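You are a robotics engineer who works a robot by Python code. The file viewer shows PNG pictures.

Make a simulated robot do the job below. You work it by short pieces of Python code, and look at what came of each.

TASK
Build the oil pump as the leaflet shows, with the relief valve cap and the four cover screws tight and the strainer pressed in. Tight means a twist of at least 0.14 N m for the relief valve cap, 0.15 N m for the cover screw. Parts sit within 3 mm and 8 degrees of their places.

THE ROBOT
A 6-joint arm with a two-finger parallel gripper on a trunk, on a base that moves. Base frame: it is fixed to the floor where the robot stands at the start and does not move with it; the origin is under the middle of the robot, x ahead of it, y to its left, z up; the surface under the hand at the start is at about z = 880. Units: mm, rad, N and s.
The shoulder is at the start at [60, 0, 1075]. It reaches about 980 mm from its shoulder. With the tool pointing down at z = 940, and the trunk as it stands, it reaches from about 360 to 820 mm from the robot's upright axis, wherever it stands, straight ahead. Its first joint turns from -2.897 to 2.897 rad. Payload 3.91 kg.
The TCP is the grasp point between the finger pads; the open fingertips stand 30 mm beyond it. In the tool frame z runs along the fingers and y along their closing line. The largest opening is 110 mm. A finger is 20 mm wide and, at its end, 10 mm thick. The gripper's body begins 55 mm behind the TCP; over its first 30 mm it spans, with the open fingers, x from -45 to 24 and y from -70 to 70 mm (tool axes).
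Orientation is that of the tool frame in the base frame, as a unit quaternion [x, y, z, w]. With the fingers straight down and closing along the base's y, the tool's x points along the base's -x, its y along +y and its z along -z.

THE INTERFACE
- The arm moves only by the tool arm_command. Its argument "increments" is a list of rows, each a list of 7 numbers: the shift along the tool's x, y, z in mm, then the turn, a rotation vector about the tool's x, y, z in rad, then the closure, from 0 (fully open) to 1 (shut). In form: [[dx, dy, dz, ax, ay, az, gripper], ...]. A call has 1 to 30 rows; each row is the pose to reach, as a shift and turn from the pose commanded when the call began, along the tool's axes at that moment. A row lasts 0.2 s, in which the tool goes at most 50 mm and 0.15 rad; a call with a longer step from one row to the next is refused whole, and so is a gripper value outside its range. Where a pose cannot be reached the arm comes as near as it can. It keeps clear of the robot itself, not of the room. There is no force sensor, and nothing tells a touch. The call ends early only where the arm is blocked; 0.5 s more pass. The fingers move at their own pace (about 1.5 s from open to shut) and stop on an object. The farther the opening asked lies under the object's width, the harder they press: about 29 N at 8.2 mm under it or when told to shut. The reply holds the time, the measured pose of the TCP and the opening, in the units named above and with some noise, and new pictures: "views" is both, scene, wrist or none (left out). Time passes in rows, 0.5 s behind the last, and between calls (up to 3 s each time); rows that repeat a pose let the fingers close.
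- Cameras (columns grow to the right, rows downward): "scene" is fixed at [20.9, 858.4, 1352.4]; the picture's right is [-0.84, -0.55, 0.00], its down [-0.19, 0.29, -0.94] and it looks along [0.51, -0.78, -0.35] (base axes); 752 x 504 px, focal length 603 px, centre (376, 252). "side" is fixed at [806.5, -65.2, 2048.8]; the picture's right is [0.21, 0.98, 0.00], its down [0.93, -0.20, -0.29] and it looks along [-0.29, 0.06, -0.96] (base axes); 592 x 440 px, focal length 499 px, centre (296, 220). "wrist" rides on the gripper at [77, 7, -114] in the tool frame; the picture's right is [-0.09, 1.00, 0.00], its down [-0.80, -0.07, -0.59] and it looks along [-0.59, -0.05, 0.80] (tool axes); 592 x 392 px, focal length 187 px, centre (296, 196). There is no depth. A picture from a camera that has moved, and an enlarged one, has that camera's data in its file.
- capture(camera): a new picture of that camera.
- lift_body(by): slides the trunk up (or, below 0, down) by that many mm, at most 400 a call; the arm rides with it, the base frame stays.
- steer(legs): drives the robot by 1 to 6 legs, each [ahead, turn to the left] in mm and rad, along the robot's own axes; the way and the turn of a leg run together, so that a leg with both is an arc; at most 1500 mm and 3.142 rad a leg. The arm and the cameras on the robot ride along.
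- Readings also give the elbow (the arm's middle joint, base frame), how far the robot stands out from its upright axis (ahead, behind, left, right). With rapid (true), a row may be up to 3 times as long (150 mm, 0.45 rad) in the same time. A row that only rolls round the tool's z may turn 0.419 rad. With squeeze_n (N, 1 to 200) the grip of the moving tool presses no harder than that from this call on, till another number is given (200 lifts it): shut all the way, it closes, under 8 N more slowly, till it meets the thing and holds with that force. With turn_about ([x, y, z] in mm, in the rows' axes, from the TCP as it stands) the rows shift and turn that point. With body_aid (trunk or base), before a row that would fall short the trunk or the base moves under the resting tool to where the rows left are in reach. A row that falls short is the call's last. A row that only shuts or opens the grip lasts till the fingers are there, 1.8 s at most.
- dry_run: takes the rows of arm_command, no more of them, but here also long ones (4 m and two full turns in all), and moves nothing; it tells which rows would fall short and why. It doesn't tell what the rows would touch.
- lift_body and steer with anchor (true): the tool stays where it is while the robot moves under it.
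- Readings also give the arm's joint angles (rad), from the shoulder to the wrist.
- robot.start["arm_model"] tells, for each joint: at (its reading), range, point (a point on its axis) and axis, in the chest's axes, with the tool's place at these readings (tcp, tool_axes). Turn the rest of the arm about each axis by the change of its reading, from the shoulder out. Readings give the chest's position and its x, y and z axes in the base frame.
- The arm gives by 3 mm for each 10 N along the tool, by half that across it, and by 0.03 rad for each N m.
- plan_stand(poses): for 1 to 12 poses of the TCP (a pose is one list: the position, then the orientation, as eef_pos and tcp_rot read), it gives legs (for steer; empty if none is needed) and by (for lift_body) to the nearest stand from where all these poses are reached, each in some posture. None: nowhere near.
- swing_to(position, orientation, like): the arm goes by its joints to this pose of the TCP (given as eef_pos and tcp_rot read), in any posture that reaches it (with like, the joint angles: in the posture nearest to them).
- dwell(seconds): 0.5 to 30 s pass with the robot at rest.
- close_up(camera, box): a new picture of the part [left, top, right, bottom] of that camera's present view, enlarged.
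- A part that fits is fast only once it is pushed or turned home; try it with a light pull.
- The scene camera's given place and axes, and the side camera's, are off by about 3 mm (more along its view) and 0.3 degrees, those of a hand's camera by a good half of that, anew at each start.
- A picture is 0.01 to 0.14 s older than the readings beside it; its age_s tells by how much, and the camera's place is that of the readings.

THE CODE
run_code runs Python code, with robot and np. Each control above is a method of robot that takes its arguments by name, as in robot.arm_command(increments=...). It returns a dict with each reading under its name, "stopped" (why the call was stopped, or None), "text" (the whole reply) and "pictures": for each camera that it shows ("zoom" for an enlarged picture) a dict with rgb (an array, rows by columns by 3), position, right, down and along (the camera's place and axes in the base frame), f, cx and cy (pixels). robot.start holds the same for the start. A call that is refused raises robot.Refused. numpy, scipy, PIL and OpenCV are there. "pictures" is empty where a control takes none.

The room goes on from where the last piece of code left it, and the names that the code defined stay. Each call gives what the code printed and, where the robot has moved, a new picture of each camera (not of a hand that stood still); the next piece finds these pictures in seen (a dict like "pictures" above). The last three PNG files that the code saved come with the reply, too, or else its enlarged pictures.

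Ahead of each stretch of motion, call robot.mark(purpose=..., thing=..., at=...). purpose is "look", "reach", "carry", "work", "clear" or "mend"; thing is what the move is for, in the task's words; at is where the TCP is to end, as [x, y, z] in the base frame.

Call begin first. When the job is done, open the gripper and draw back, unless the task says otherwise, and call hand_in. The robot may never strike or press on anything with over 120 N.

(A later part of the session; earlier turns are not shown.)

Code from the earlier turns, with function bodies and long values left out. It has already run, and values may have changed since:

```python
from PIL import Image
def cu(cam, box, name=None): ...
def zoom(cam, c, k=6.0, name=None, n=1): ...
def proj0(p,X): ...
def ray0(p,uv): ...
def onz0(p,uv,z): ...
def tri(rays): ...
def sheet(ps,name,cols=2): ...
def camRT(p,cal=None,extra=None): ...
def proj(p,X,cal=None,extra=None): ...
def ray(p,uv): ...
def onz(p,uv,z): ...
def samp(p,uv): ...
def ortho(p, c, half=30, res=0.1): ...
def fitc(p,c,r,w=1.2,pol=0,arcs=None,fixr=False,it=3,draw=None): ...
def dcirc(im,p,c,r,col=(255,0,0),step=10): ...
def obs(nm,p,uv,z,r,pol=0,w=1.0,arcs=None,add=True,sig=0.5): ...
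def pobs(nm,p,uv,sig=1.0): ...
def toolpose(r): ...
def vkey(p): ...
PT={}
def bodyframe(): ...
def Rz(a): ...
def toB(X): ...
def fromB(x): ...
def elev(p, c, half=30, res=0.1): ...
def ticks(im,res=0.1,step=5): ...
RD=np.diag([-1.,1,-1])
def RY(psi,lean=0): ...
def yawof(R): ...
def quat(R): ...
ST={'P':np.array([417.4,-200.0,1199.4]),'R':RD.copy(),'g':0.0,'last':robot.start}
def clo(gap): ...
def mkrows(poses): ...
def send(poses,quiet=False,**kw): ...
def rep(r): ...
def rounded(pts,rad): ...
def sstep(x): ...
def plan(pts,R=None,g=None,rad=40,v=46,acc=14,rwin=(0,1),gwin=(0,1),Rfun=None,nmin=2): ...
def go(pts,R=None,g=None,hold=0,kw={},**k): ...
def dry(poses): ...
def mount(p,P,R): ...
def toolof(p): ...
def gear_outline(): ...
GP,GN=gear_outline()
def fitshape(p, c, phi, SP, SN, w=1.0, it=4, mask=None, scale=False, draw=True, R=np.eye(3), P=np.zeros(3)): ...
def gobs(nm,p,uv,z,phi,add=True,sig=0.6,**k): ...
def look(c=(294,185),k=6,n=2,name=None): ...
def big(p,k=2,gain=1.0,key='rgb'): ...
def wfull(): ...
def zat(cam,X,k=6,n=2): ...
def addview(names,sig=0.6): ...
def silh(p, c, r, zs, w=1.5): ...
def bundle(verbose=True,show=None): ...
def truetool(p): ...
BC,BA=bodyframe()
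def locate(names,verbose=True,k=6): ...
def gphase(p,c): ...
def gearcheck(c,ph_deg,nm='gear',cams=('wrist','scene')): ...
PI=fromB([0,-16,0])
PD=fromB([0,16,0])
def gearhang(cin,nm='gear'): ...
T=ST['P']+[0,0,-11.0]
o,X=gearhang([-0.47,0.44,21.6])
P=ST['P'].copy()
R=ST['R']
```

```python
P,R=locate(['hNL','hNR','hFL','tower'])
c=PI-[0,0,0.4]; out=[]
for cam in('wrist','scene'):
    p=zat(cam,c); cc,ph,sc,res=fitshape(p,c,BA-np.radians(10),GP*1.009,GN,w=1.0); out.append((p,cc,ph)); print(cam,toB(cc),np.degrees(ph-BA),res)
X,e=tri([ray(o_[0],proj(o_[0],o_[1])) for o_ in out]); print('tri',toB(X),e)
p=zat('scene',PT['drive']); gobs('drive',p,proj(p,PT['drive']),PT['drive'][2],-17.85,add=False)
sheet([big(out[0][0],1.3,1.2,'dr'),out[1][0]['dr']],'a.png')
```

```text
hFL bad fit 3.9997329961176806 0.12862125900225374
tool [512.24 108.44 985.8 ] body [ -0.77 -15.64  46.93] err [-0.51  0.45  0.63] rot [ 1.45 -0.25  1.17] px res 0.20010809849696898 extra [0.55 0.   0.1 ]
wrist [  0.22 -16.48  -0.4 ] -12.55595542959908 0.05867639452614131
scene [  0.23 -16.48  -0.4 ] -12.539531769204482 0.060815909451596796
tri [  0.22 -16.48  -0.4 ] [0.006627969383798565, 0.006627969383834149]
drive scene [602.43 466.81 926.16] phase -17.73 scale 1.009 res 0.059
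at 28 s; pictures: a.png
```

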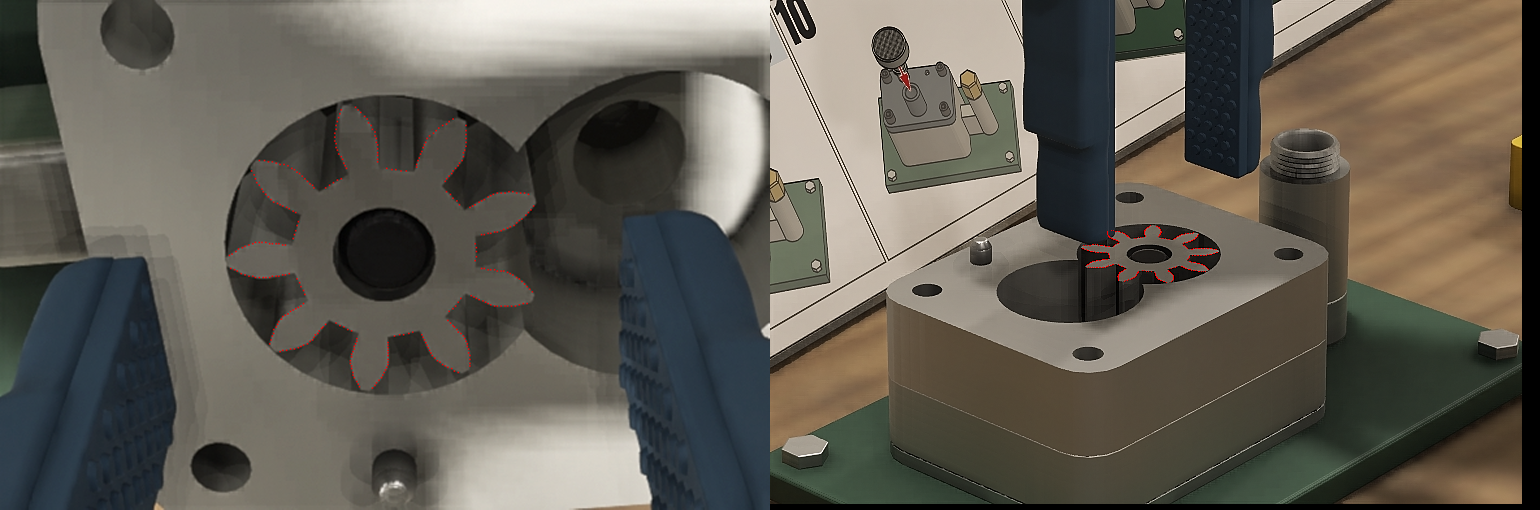

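```python
psi=np.radians(-7.8)-0.002
G=np.array([602.4,466.8,965])+Rz(psi)@[0,-0.5,0]+[0.2,1.0,0]
robot.mark(purpose='reach',thing='drive gear',at=[float(G[0]),float(G[1]),948])
P=ST['P'].copy()
r=go([[P[0]+10,P[1]+40,1005],[G[0],G[1],1005],G],R=RY(psi),rad=[30,35],acc=9,hold=1)
```

```text
t 31.4 P [602.3 466.9 963.3] err [-0.23 -0.4  -1.7 ] rot err mrad [ 1.86 -2.13  0.08] gap 49.5 J7 0.848 chest z 1075.2
at 31 s; pictures: scene, wrist, side
```

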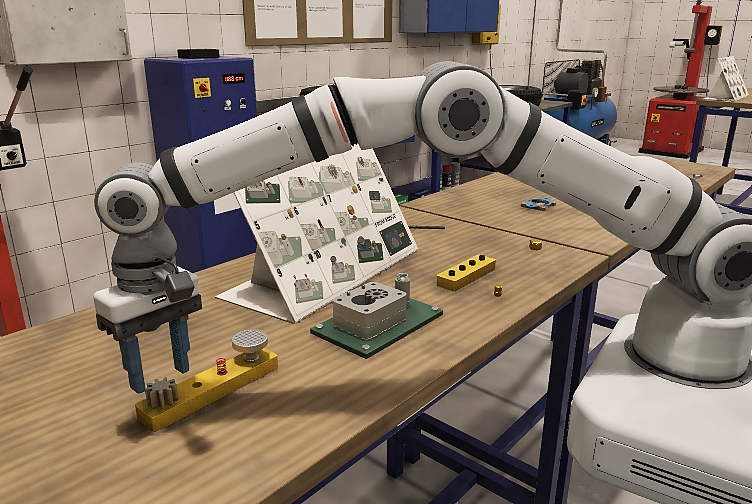

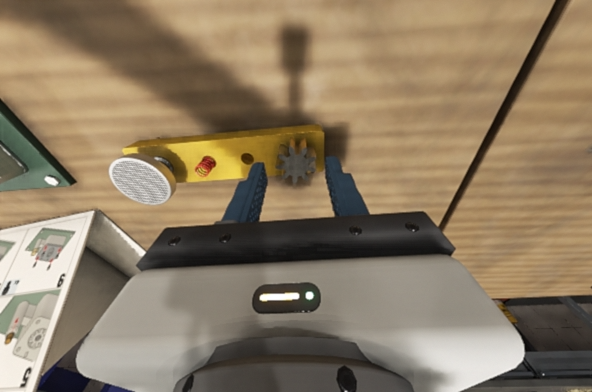

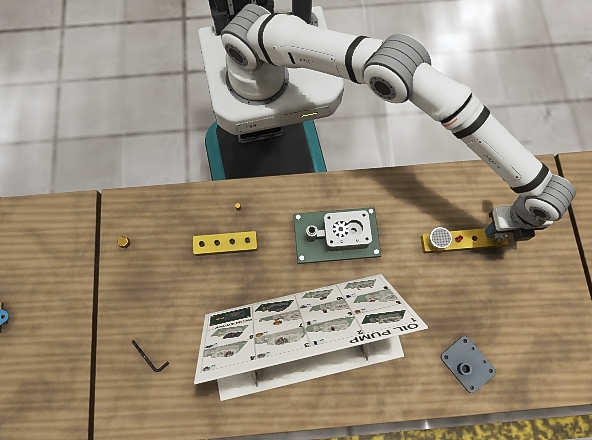

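```python
o=gearcheck(PT['drive'],-17.8)
p,cc,ph=o[0]; c2,ph,sc,res=fitshape(p,cc,ph,GP*1.009,GN,scale=True,draw=False); print(sc)
```

```text
gear wrist [602.48 466.7  926.16] phase -17.74 scale 1.007 res 0.033
gear scene [602.43 466.8  926.16] phase -17.75 scale 1.010 res 0.058
tool [601.79 466.14 964.2 ] gear in tool [-0.6   0.6  38.04] phase rel -9.923140126046908
0.9983518325231989
at 31 s; pictures: a.png
```

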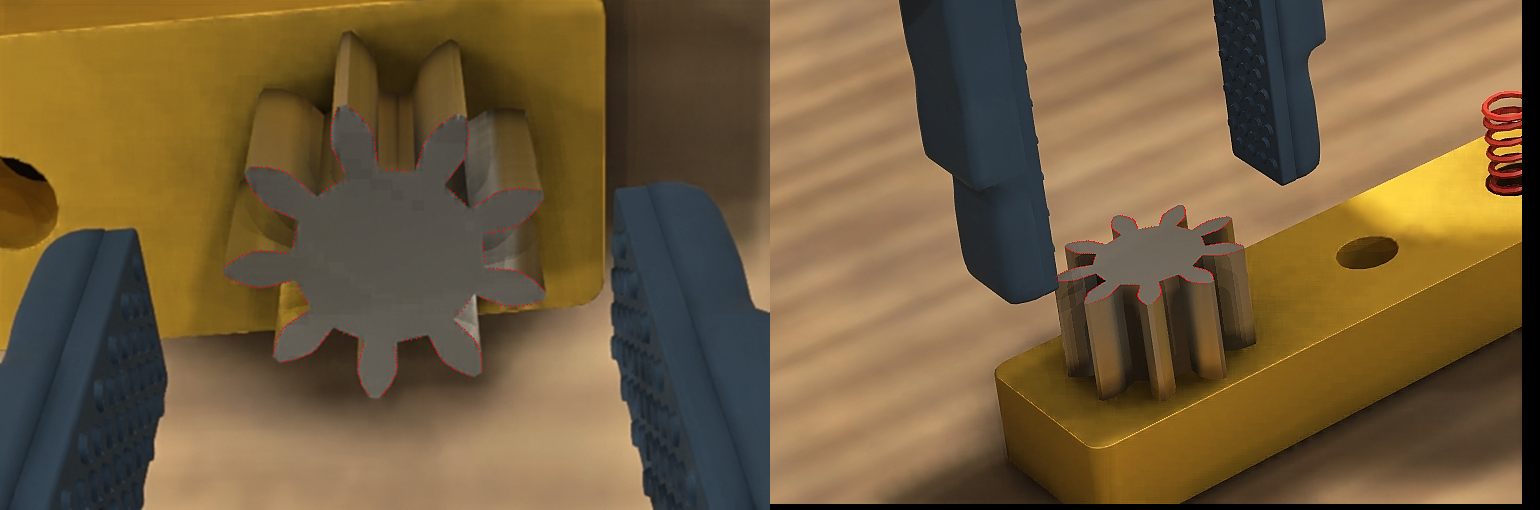

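```python
T=ST['P']+ST['R']@np.array([-0.5,0.0,17.0])
poses=plan([T],acc=5)
poses+=[(T,ST['R'],ST['g']),(T,ST['R'],1.0),(T,ST['R'],1.0)]
r=send(poses)
```

```text
t 33.8 P [602.9 467.3 946.3] err [-0.13  0.06 -1.7 ] rot err mrad [-0.14 -1.99  2.07] gap 36.8 J7 0.848 chest z 1075.1
at 34 s; pictures: scene, wrist, side
```

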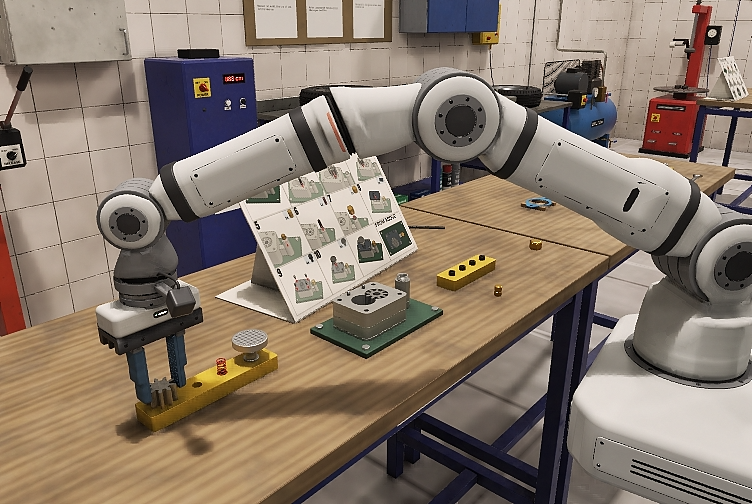

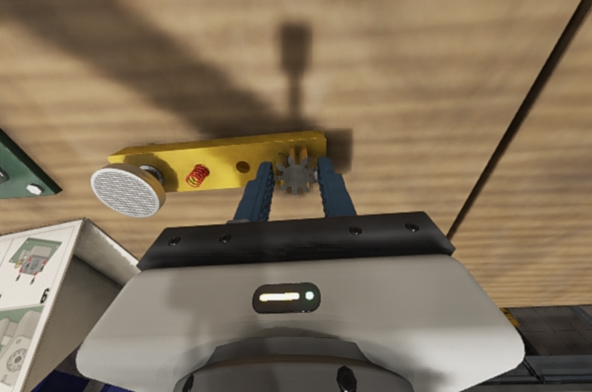

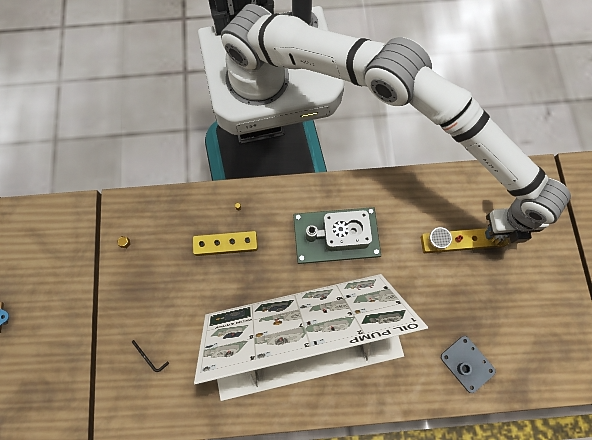

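```python
def gear_in_tool(z0,ph0=-10,c0=(0,0.45)):
    p=zoom('wrist',(295,172),6,n=2); p['extra']=None; P,R=toolof(p); z=z0; c=np.array([c0[0],c0[1],z]); ph=np.radians(ph0)
    F=R@RD  # upright frame riding with the tool
    c=np.array([-c[0],c[1],-z])
    for i in range(3):
        p['dr']=p['rgb'].copy()
        c,ph,sc,res=fitshape(p,c,ph,GP*1.008,GN,w=1.2,scale=True,R=F,P=P)
        oc=F.T@(camRT(p)[1]-P); c=oc+(c-oc)/sc
    print('gear top in tool',RD@c,'phase',np.degrees(ph),'res',res); return RD@c,ph,p
gin,gph,p=gear_in_tool(21.5)
sheet([big(p,1.3,1.3,'dr'),zat('scene',PT['drive'])['rgb']],'a.png')
```

```text
gear top in tool [-1.6   0.48 20.43] phase -9.875784707705435 res 0.03251952309178778
at 34 s; pictures: a.png
```

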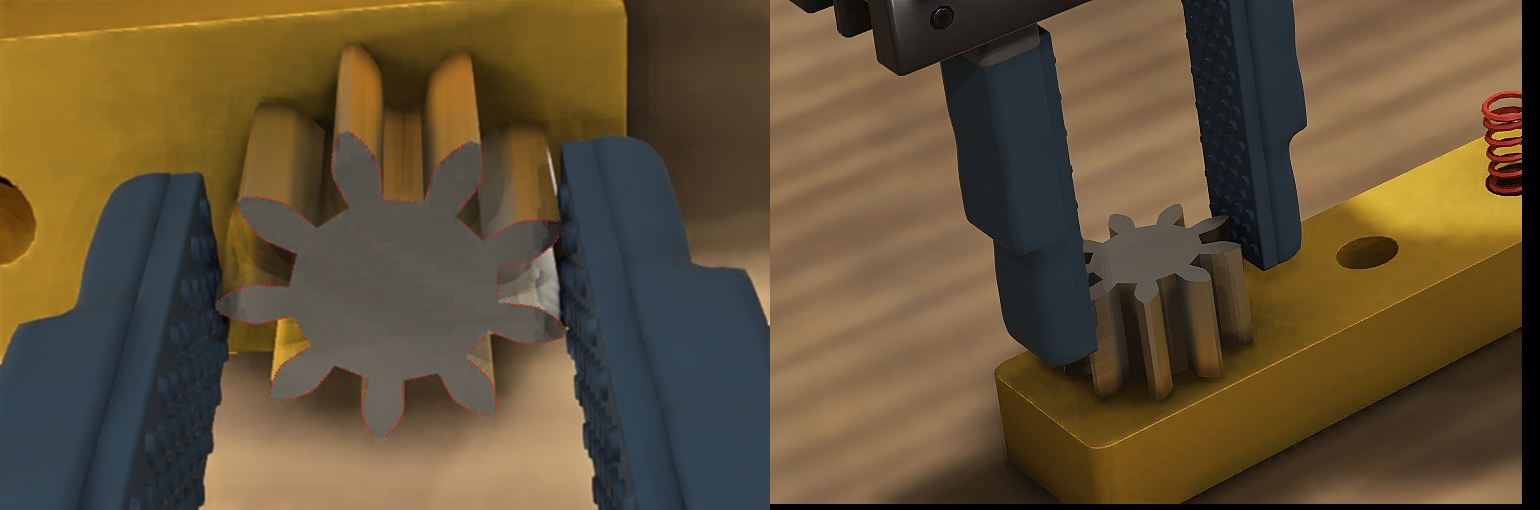

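```python
def chain(*segs):
    # several planned stretches in one call; each is a dict of plan() arguments or a number of rows to rest
    keep=dict(ST); poses=[]
    for sg in segs:
        if isinstance(sg,int): poses+=[(ST['P'],ST['R'],ST['g'])]*sg; continue
        if isinstance(sg,list): poses+=sg
        else: poses+=plan(**sg)
        ST['P'],ST['R'],ST['g']=poses[-1]
    for k in('P','R','g'): ST[k]=keep[k]
    return poses
def run(poses,**kw):
    while len(poses)>30: send(poses[:30],quiet=True,**kw); poses=poses[30:]
    return send(poses,**kw)
R=RY(BA+np.radians(3.2)-0.001)
T=PD+[0,0,47.2]-R@np.array([gin[0],gin[1],0])+[0.0,0.3,0.9]
robot.mark(purpose='carry',thing='drive gear',at=[float(T[0]),float(T[1]),969])
P=ST['P'].copy()
poses=chain(dict(pts=[[P[0],P[1],1035],[T[0],T[1],1035],[T[0],T[1],1012]],R=R,rad=[50,20],acc=9,rwin=(.2,.9)),dict(pts=[T],acc=5,v=10),1)
print(len(poses)); r=run(poses)
```

```text
21
t 38.1 P [517.  140.6 986.6] err [ 1.35  0.96 -0.37] rot err mrad [-2.08 -1.92  0.94] gap 36.8 J7 0.384 chest z 1075.1
at 38 s; pictures: scene, wrist, side
```

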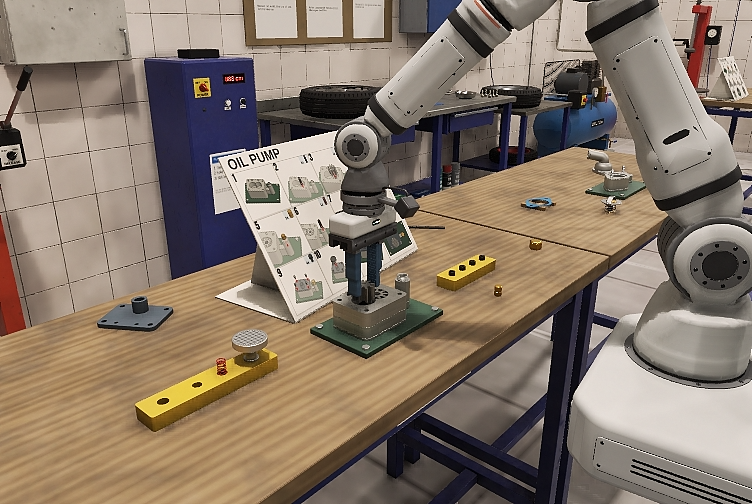

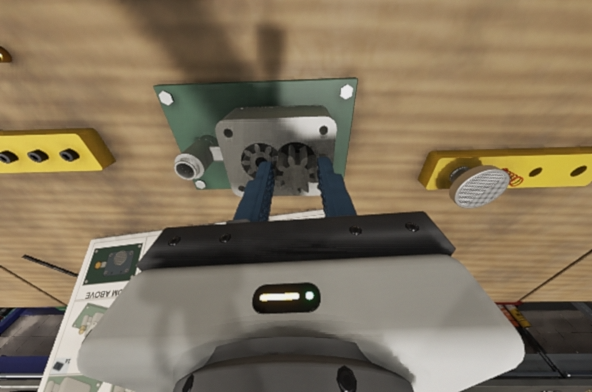

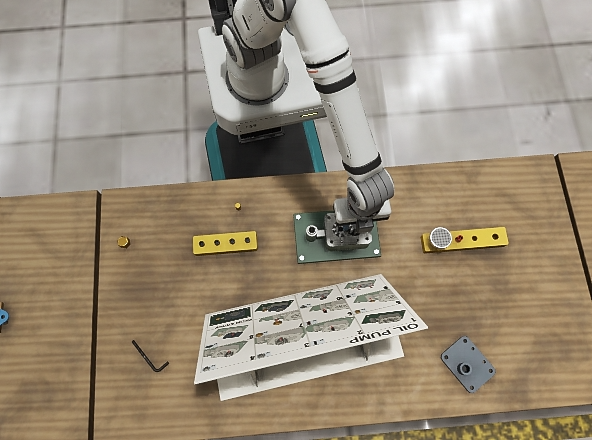

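```python
P,R=locate(['hNL','hNR','hFR','tower'])
o,X=gearhang(gin)
sheet([big(o[0][0],1.3,1.4,'dr'),o[1][0]['dr']],'a.png')
Image.fromarray(elev(o[1][0],X-[0,0,14],30,0.06)).save('b.png')
```

```text
tool [515.66 140.21 986.9 ] body [-1.68 16.3  48.03] err [ 0.01  0.58 -0.07] rot [-4.28 -1.4  -0.55] px res 0.33956541280980446 extra [-0.79 -0.45  0.44]
wrist body [-0.08 16.8  27.61] phase(body) -6.67 scale 0.9978 res 0.058 in tool [-1.59  0.49 20.43]
scene body [-0.03 16.92 27.61] phase(body) -6.71 scale 1.0000 res 0.125 in tool [-1.65  0.61 20.43]
tri [ 0.01 16.82 27.53] [0.0484734301265512, 0.04847343012649288]
at 38 s; pictures: a.png, b.png
```

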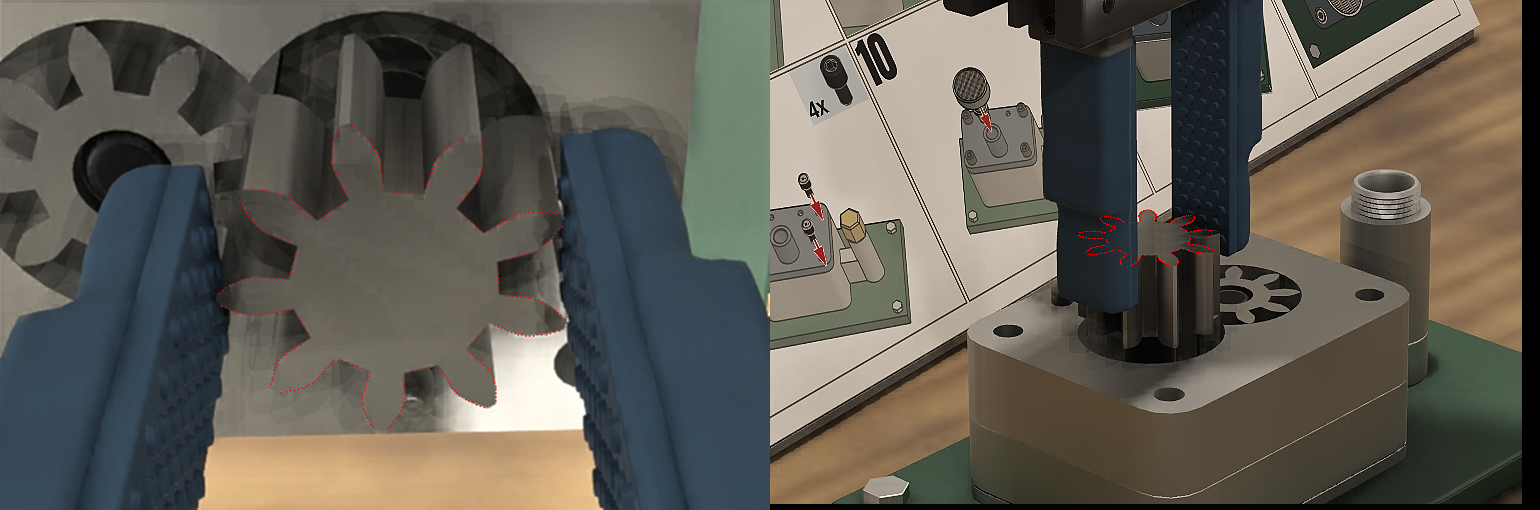

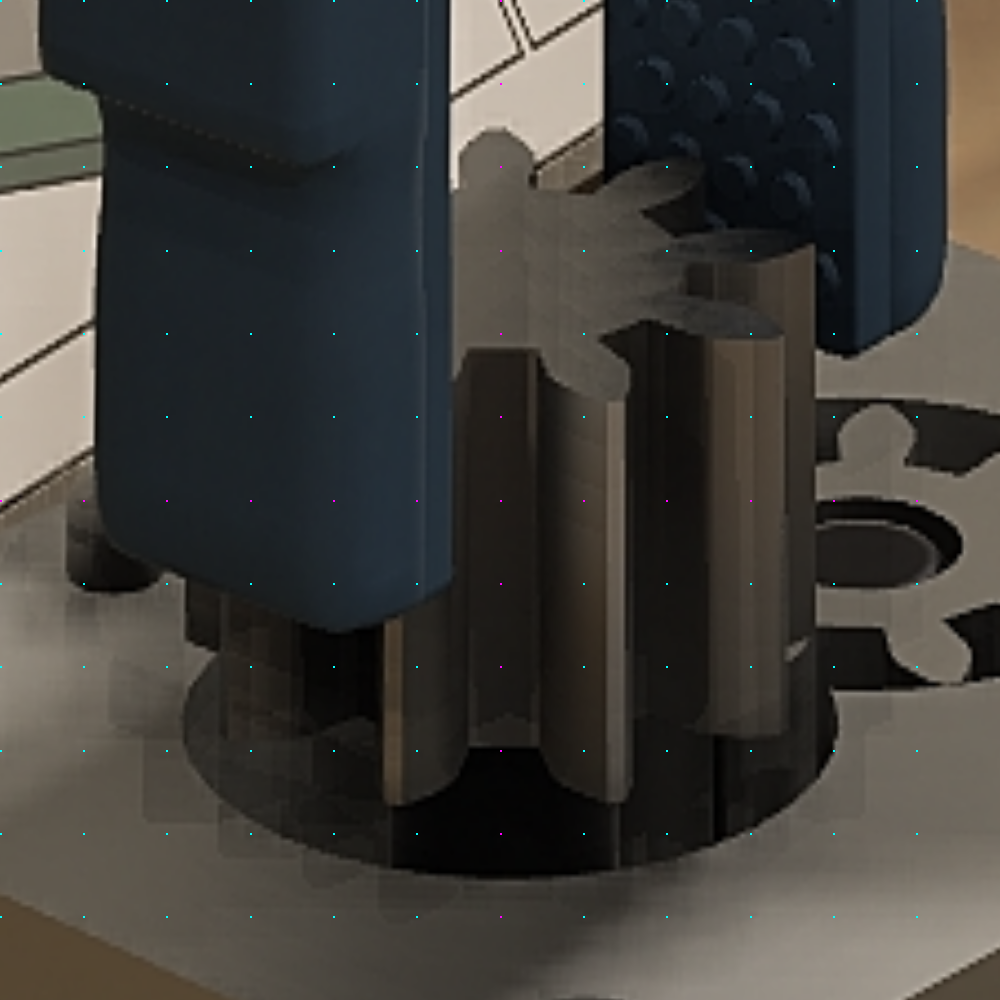

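```python
T=ST['P']+Rz(BA)@[0,-0.85,-2.4]
r=go([T],v=2.5,acc=2)
```

```text
t 39.1 P [514.9 140.8 983.8] err [-0.64  2.   -0.77] rot err mrad [-4.16 -3.84  0.94] gap 36.8 J7 0.384 chest z 1075.1
at 39 s; pictures: scene, wrist, side
```

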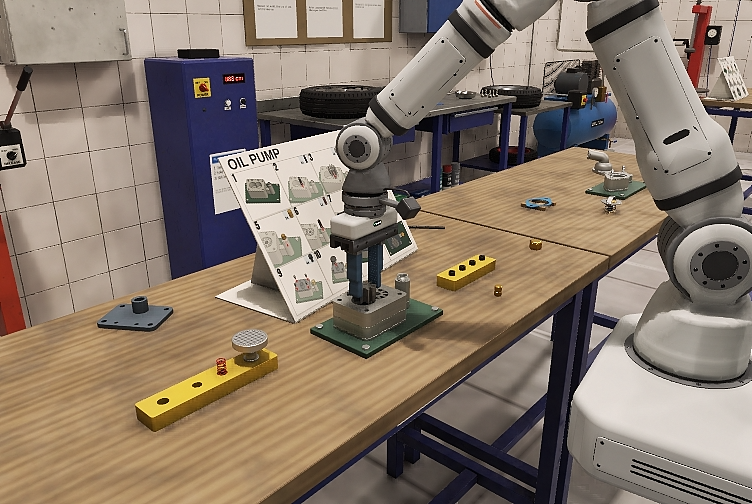

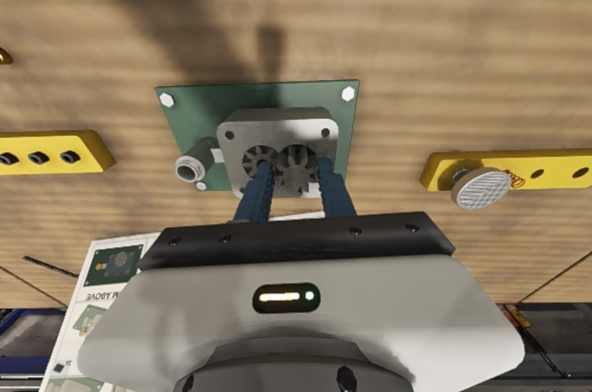

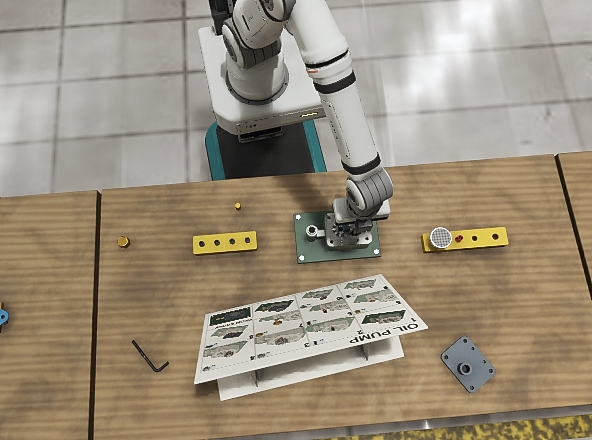

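```python
P,R=locate(['hNL','hNR','hFR','tower'])
o,X=gearhang(gin)
sheet([big(o[0][0],1.3,1.4,'dr'),o[1][0]['dr']],'a.png')
```

```text
tool [514.02 139.   985.3 ] body [-3.14 14.88 46.43] err [-1.52  0.21  0.73] rot [-3.03 -1.57 -0.13] px res 0.32372992216716057 extra [-0.15  0.06  0.24]
wrist body [-1.53 15.39 26.01] phase(body) -6.67 scale 0.9976 res 0.058 in tool [-1.6   0.48 20.43]
scene body [-1.71 15.84 26.01] phase(body) -6.65 scale 1.0000 res 0.143 in tool [-1.44  0.94 20.42]
tri [-1.34 15.4  25.74] [0.028889856335347363, 0.028889856335291297]
at 39 s; pictures: a.png
```

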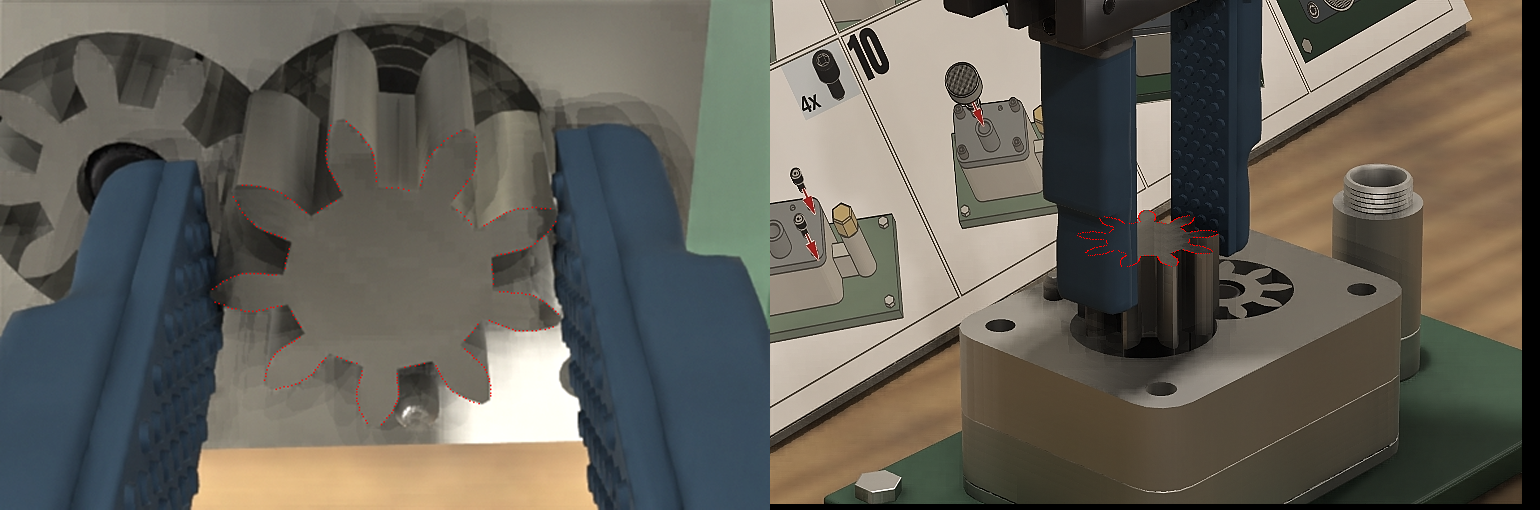

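```python
T=ST['P']+Rz(BA)@[0.6,0.6,-4.5]
r=go([T+[0,0,3.8],T],rad=0.5,v=1.5,acc=1.5)
```

```text
t 40.1 P [516.9 140.5 980.1] err [0.69 1.19 0.03] rot err mrad [-2.08 -1.92  0.94] gap 36.8 J7 0.384 chest z 1075.1
at 40 s; pictures: scene, wrist, side
```

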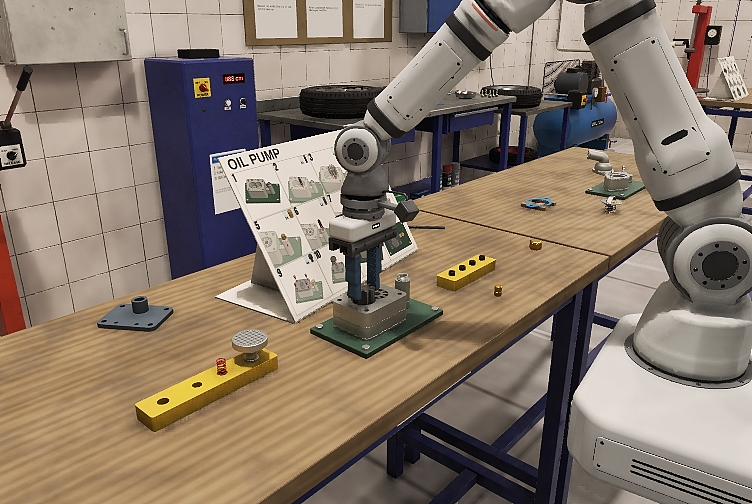

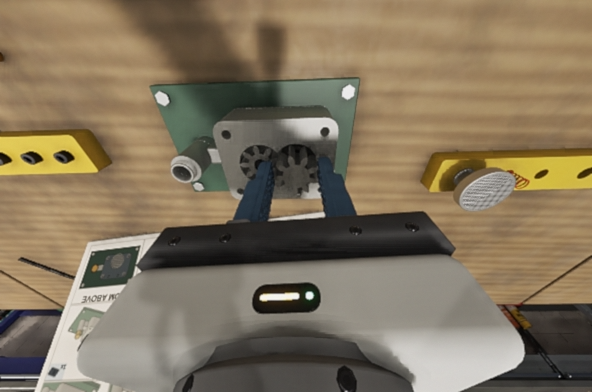

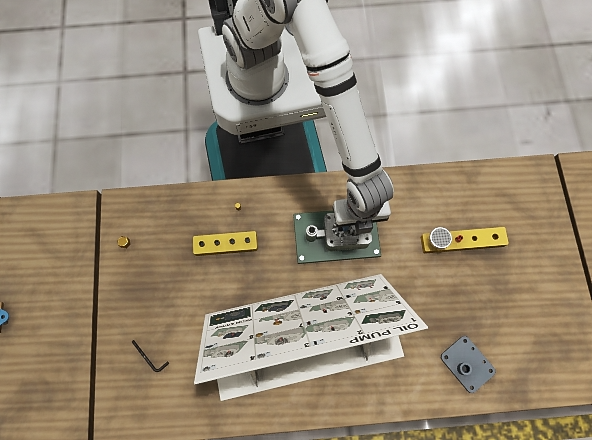

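```python
P,R=locate(['hNL','hNR','hFR','tower'])
o,X=gearhang(gin)
sheet([big(o[0][0],1.3,1.4,'dr'),o[1][0]['dr']],'a.png')
```

```text
tool [516.17 139.79 980.92] body [-1.11 15.95 42.06] err [-0.04  0.48  0.86] rot [-3.87 -2.08 -0.3 ] px res 0.27755461181538976 extra [ 0.24 -0.24  1.11]
wrist body [ 0.51 16.44 21.63] phase(body) -6.69 scale 0.9985 res 0.036 in tool [-1.61  0.48 20.43]
scene body [ 0.5  16.7  21.63] phase(body) -6.59 scale 1.0000 res 0.145 in tool [-1.61  0.73 20.43]
tri [ 0.66 16.46 21.48] [0.05037491114310511, 0.05037491114322875]
at 40 s; pictures: a.png
```

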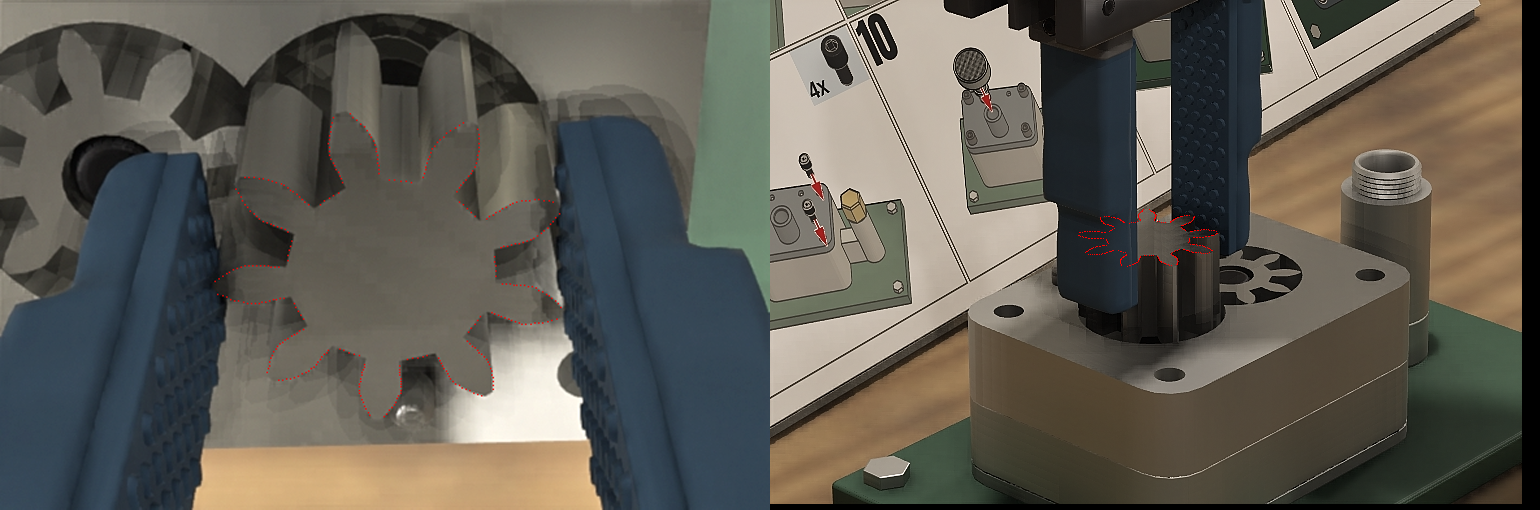

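```python
T=ST['P']+Rz(BA)@[-0.25,-0.3,-10.6]
r=go([T+[0,0,9.5],T],rad=0.5,v=3,acc=2)
```

```text
t 41.6 P [517.4 138.4 970.1] err [ 1.48 -0.65  0.63] rot err mrad [6.16 3.75 2.94] gap 36.8 J7 0.367 chest z 1075.1
at 42 s; pictures: scene, wrist, side
```

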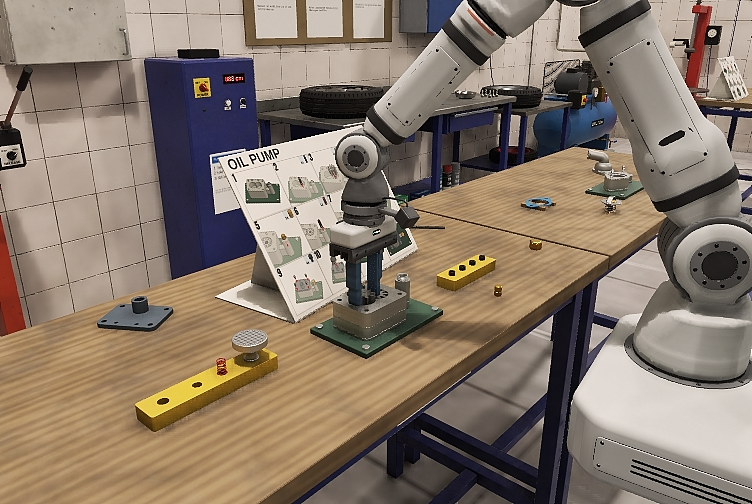

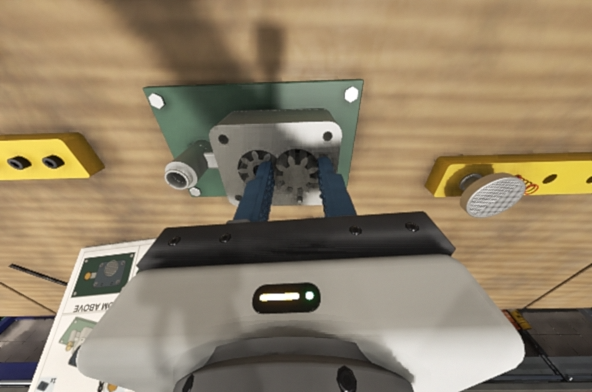

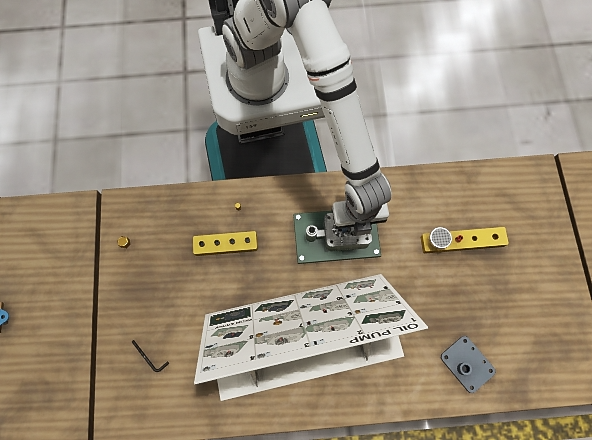

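```python
P,R=locate(['hNL','hNR','hFR','tower'])
o,X=gearhang(gin)
sheet([big(o[0][0],1.3,1.4,'dr'),o[1][0]['dr']],'a.png')
```

```text
tool [515.89 138.74 970.65] body [-1.25 14.87 31.78] err [-0.04 -0.31  1.18] rot [4.18 1.82 1.81] px res 0.3550322909032957 extra [0.68 0.03 1.64]
wrist body [ 0.3  15.53 11.35] phase(body) -6.68 scale 0.9978 res 0.054 in tool [-1.63  0.49 20.43]
scene body [ 0.08 15.95 11.35] phase(body) -6.59 scale 1.0000 res 0.149 in tool [-1.43  0.92 20.43]
tri [ 0.46 15.52 11.09] [0.00481016705024954, 0.004810167050398453]
at 42 s; pictures: a.png
```

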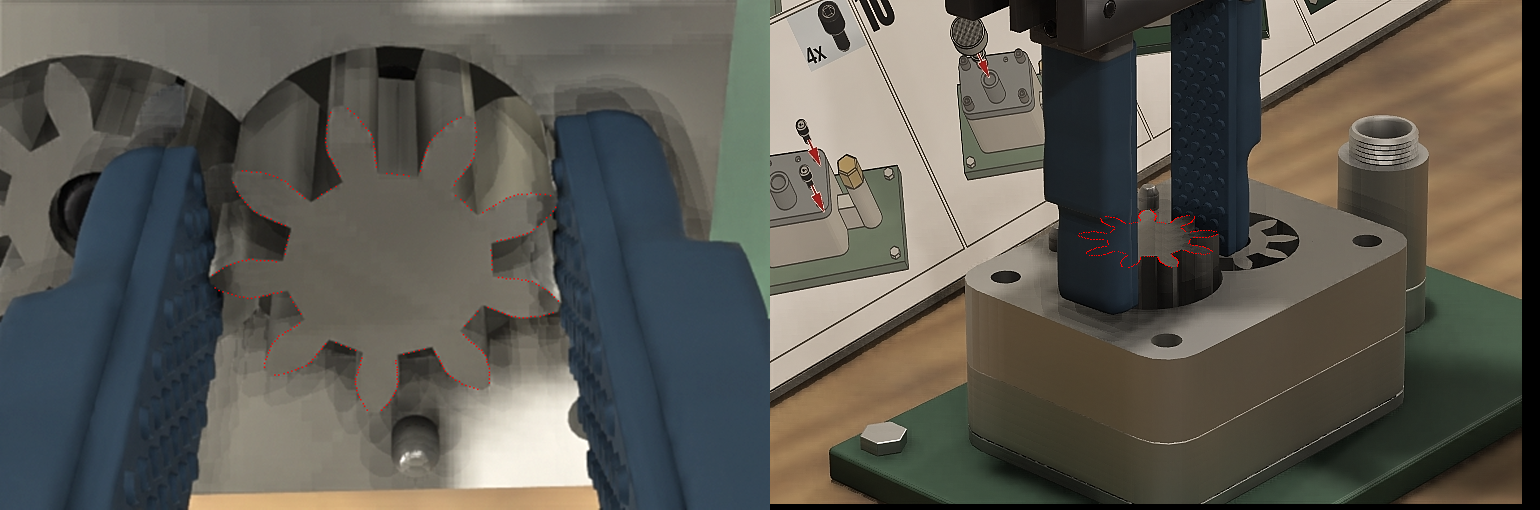

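```python
robot.mark(purpose='clear',thing='drive gear',at=(ST['P']+[0,0,20]).tolist())
P=ST['P'].copy(); R=ST['R']
r=send([(P,R,clo(42)),(P,R,clo(48)),(P+[0,0,5],R,clo(48)),(P+[0,0,14],R,clo(48)),(P+[0,0,20],R,clo(48))])
```

```text
t 43.5 P [516.4 138.2 989. ] err [ 0.48 -0.85 -0.47] rot err mrad [ 1.84 -4.08  0.94] gap 47.9 J7 0.374 chest z 1075.1
at 43 s; pictures: scene, wrist, side
```

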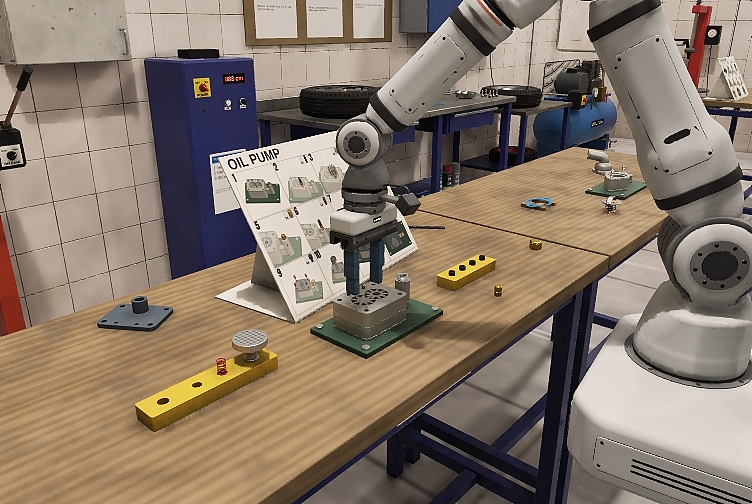

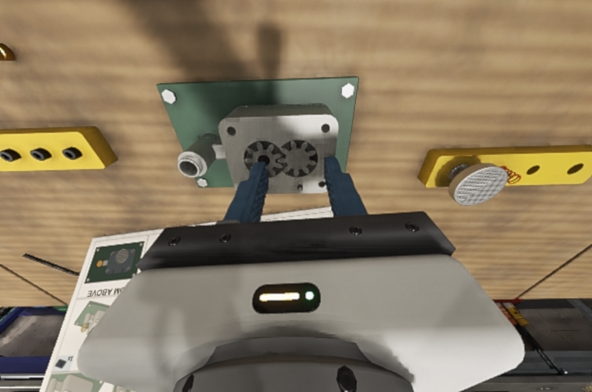

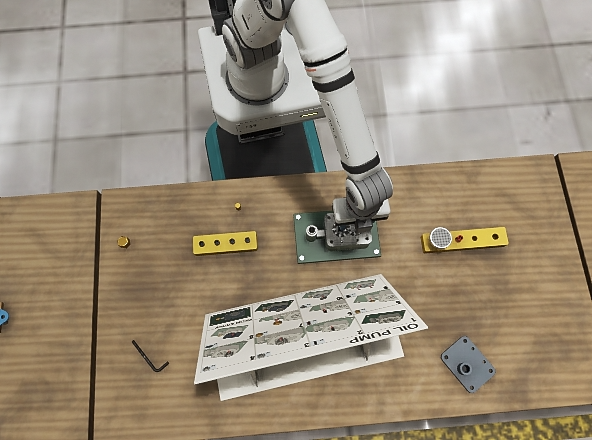

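```python
P,R=locate(['hNL','hNR','hFR','tower'])
c=PD-[0,0,0.4]; out=[]
for cam in('wrist','scene'):
    p=zat(cam,c); cc,ph,sc,res=fitshape(p,c,BA+np.radians(gphase(p,c))-BA,GP*1.009,GN,w=1.0); out.append((p,cc,ph)); print(cam,toB(cc),np.degrees(ph-BA),res)
X,e=tri([ray(o_[0],proj(o_[0],o_[1])) for o_ in out]); print('tri',toB(X),e)
sheet([big(out[0][0],1.3,1.2,'dr'),out[1][0]['dr']],'a.png')
p=zat('scene',PT['plunger']); q=zat('side',PT['plunger']); print(silh(p,PT['plunger'],7,[884,896]))
sheet([elev(p,PT['plunger']-[0,0,10],25),ticks(ortho(q,PT['plunger'],25)),big(zat('wrist',PT['tower']),1,2)],'b.png',3)
l1=zoom('scene',(272,247),12); l2=zoom('scene',(318,228),12); l3=zoom('scene',(352,214),12)
sheet([l1,l2,l3],'c.png',2)
```

```text
hFR bad fit 4.703178345938548 0.27270756133580054
tool [515.89 137.88 990.31] body [-1.14 14.02 51.44] err [-0.03 -1.17  0.84] rot [ 1.05 -4.27  1.03] px res 0.2726227595594537 extra [-0.01 -0.81  1.1 ]
wrist [-0.24 15.95 -0.4 ] -6.401837481120249 0.05984968745840789
scene [-0.24 16.   -0.4 ] -6.307326955512033 0.060700376207990334
tri [-0.21 15.95 -0.43] [0.010665417370964936, 0.010665417370934249]
(array([-0.93, -0.36,  0.  ]), array([[884.  ,  -0.03,   6.97],
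       [896.  ,  -0.04,   6.92]]))
at 43 s; pictures: a.png, b.png, c.png
```

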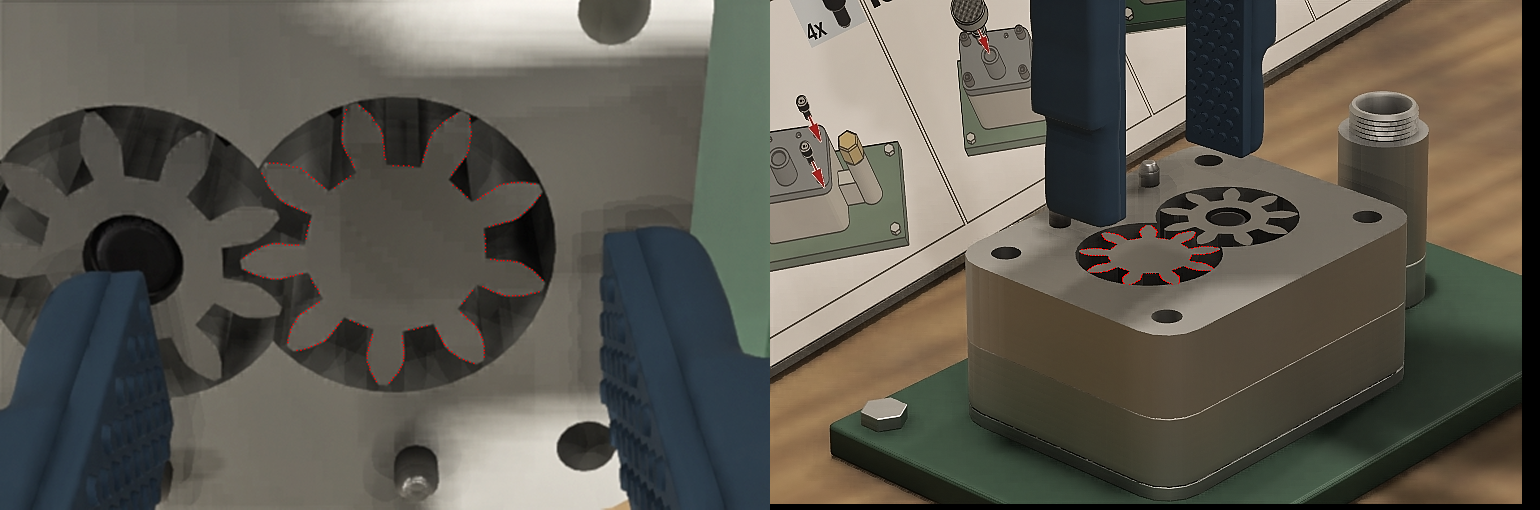

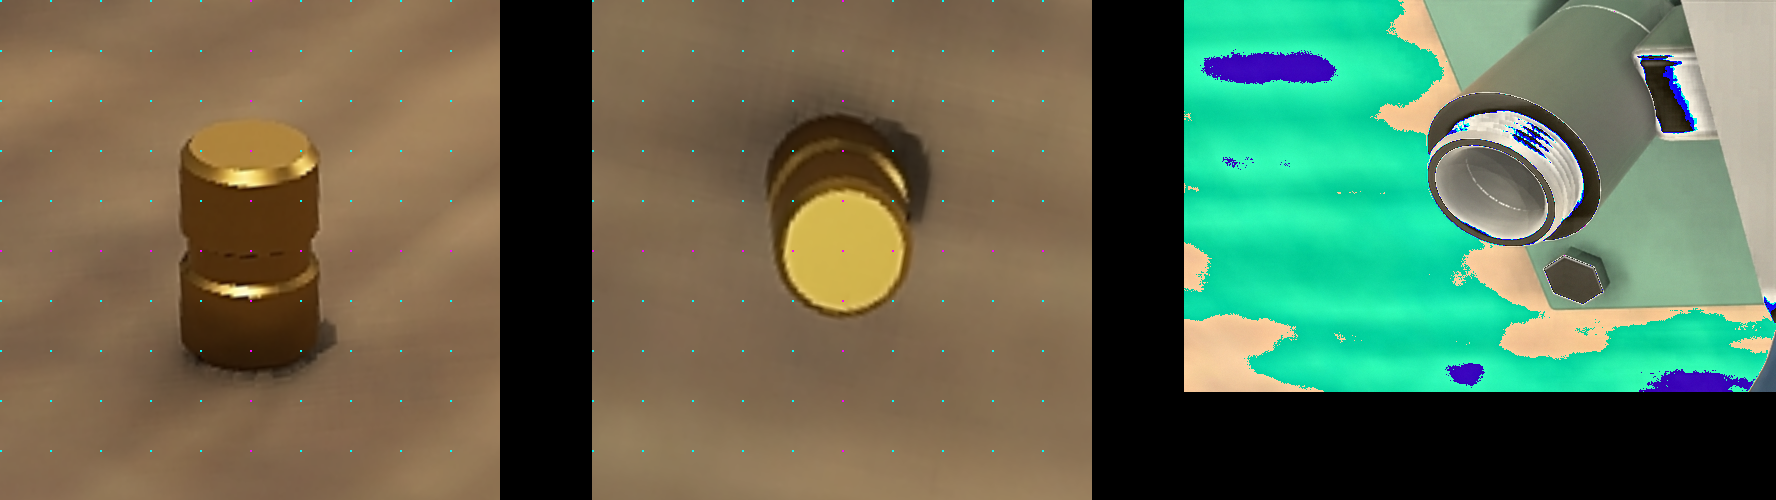

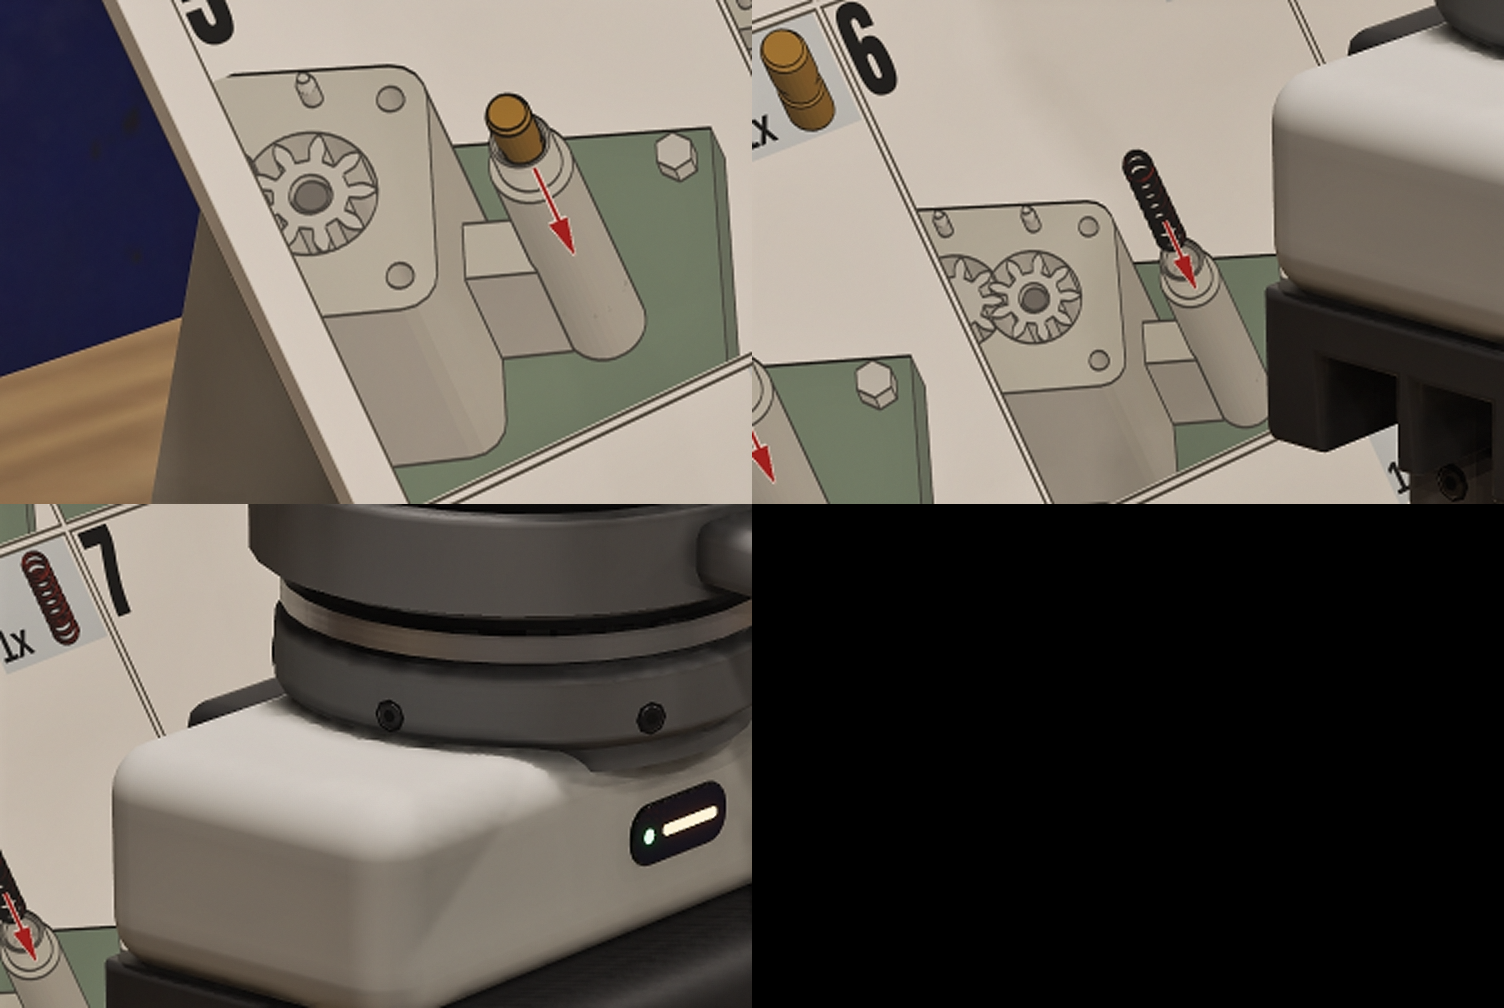

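```python
G=np.array([390.5,-116.45,940])
robot.mark(purpose='reach',thing='relief valve plunger',at=[float(G[0]),float(G[1]),922])
P=ST['P'].copy()
r=go([[P[0]-15,P[1]-25,1008],[G[0],G[1],990],G],R=RY(BA),g=clo(28),rad=[25,45],acc=9,hold=1,gwin=(.1,.7))
```

```text
t 46.6 P [ 390.8 -117.1  938.9] err [ 0.3  -0.65 -1.1 ] rot err mrad [-0.41 -5.99  3.76] gap 27.7 J7 -0.209 chest z 1075.1
at 47 s; pictures: scene, wrist, side
```

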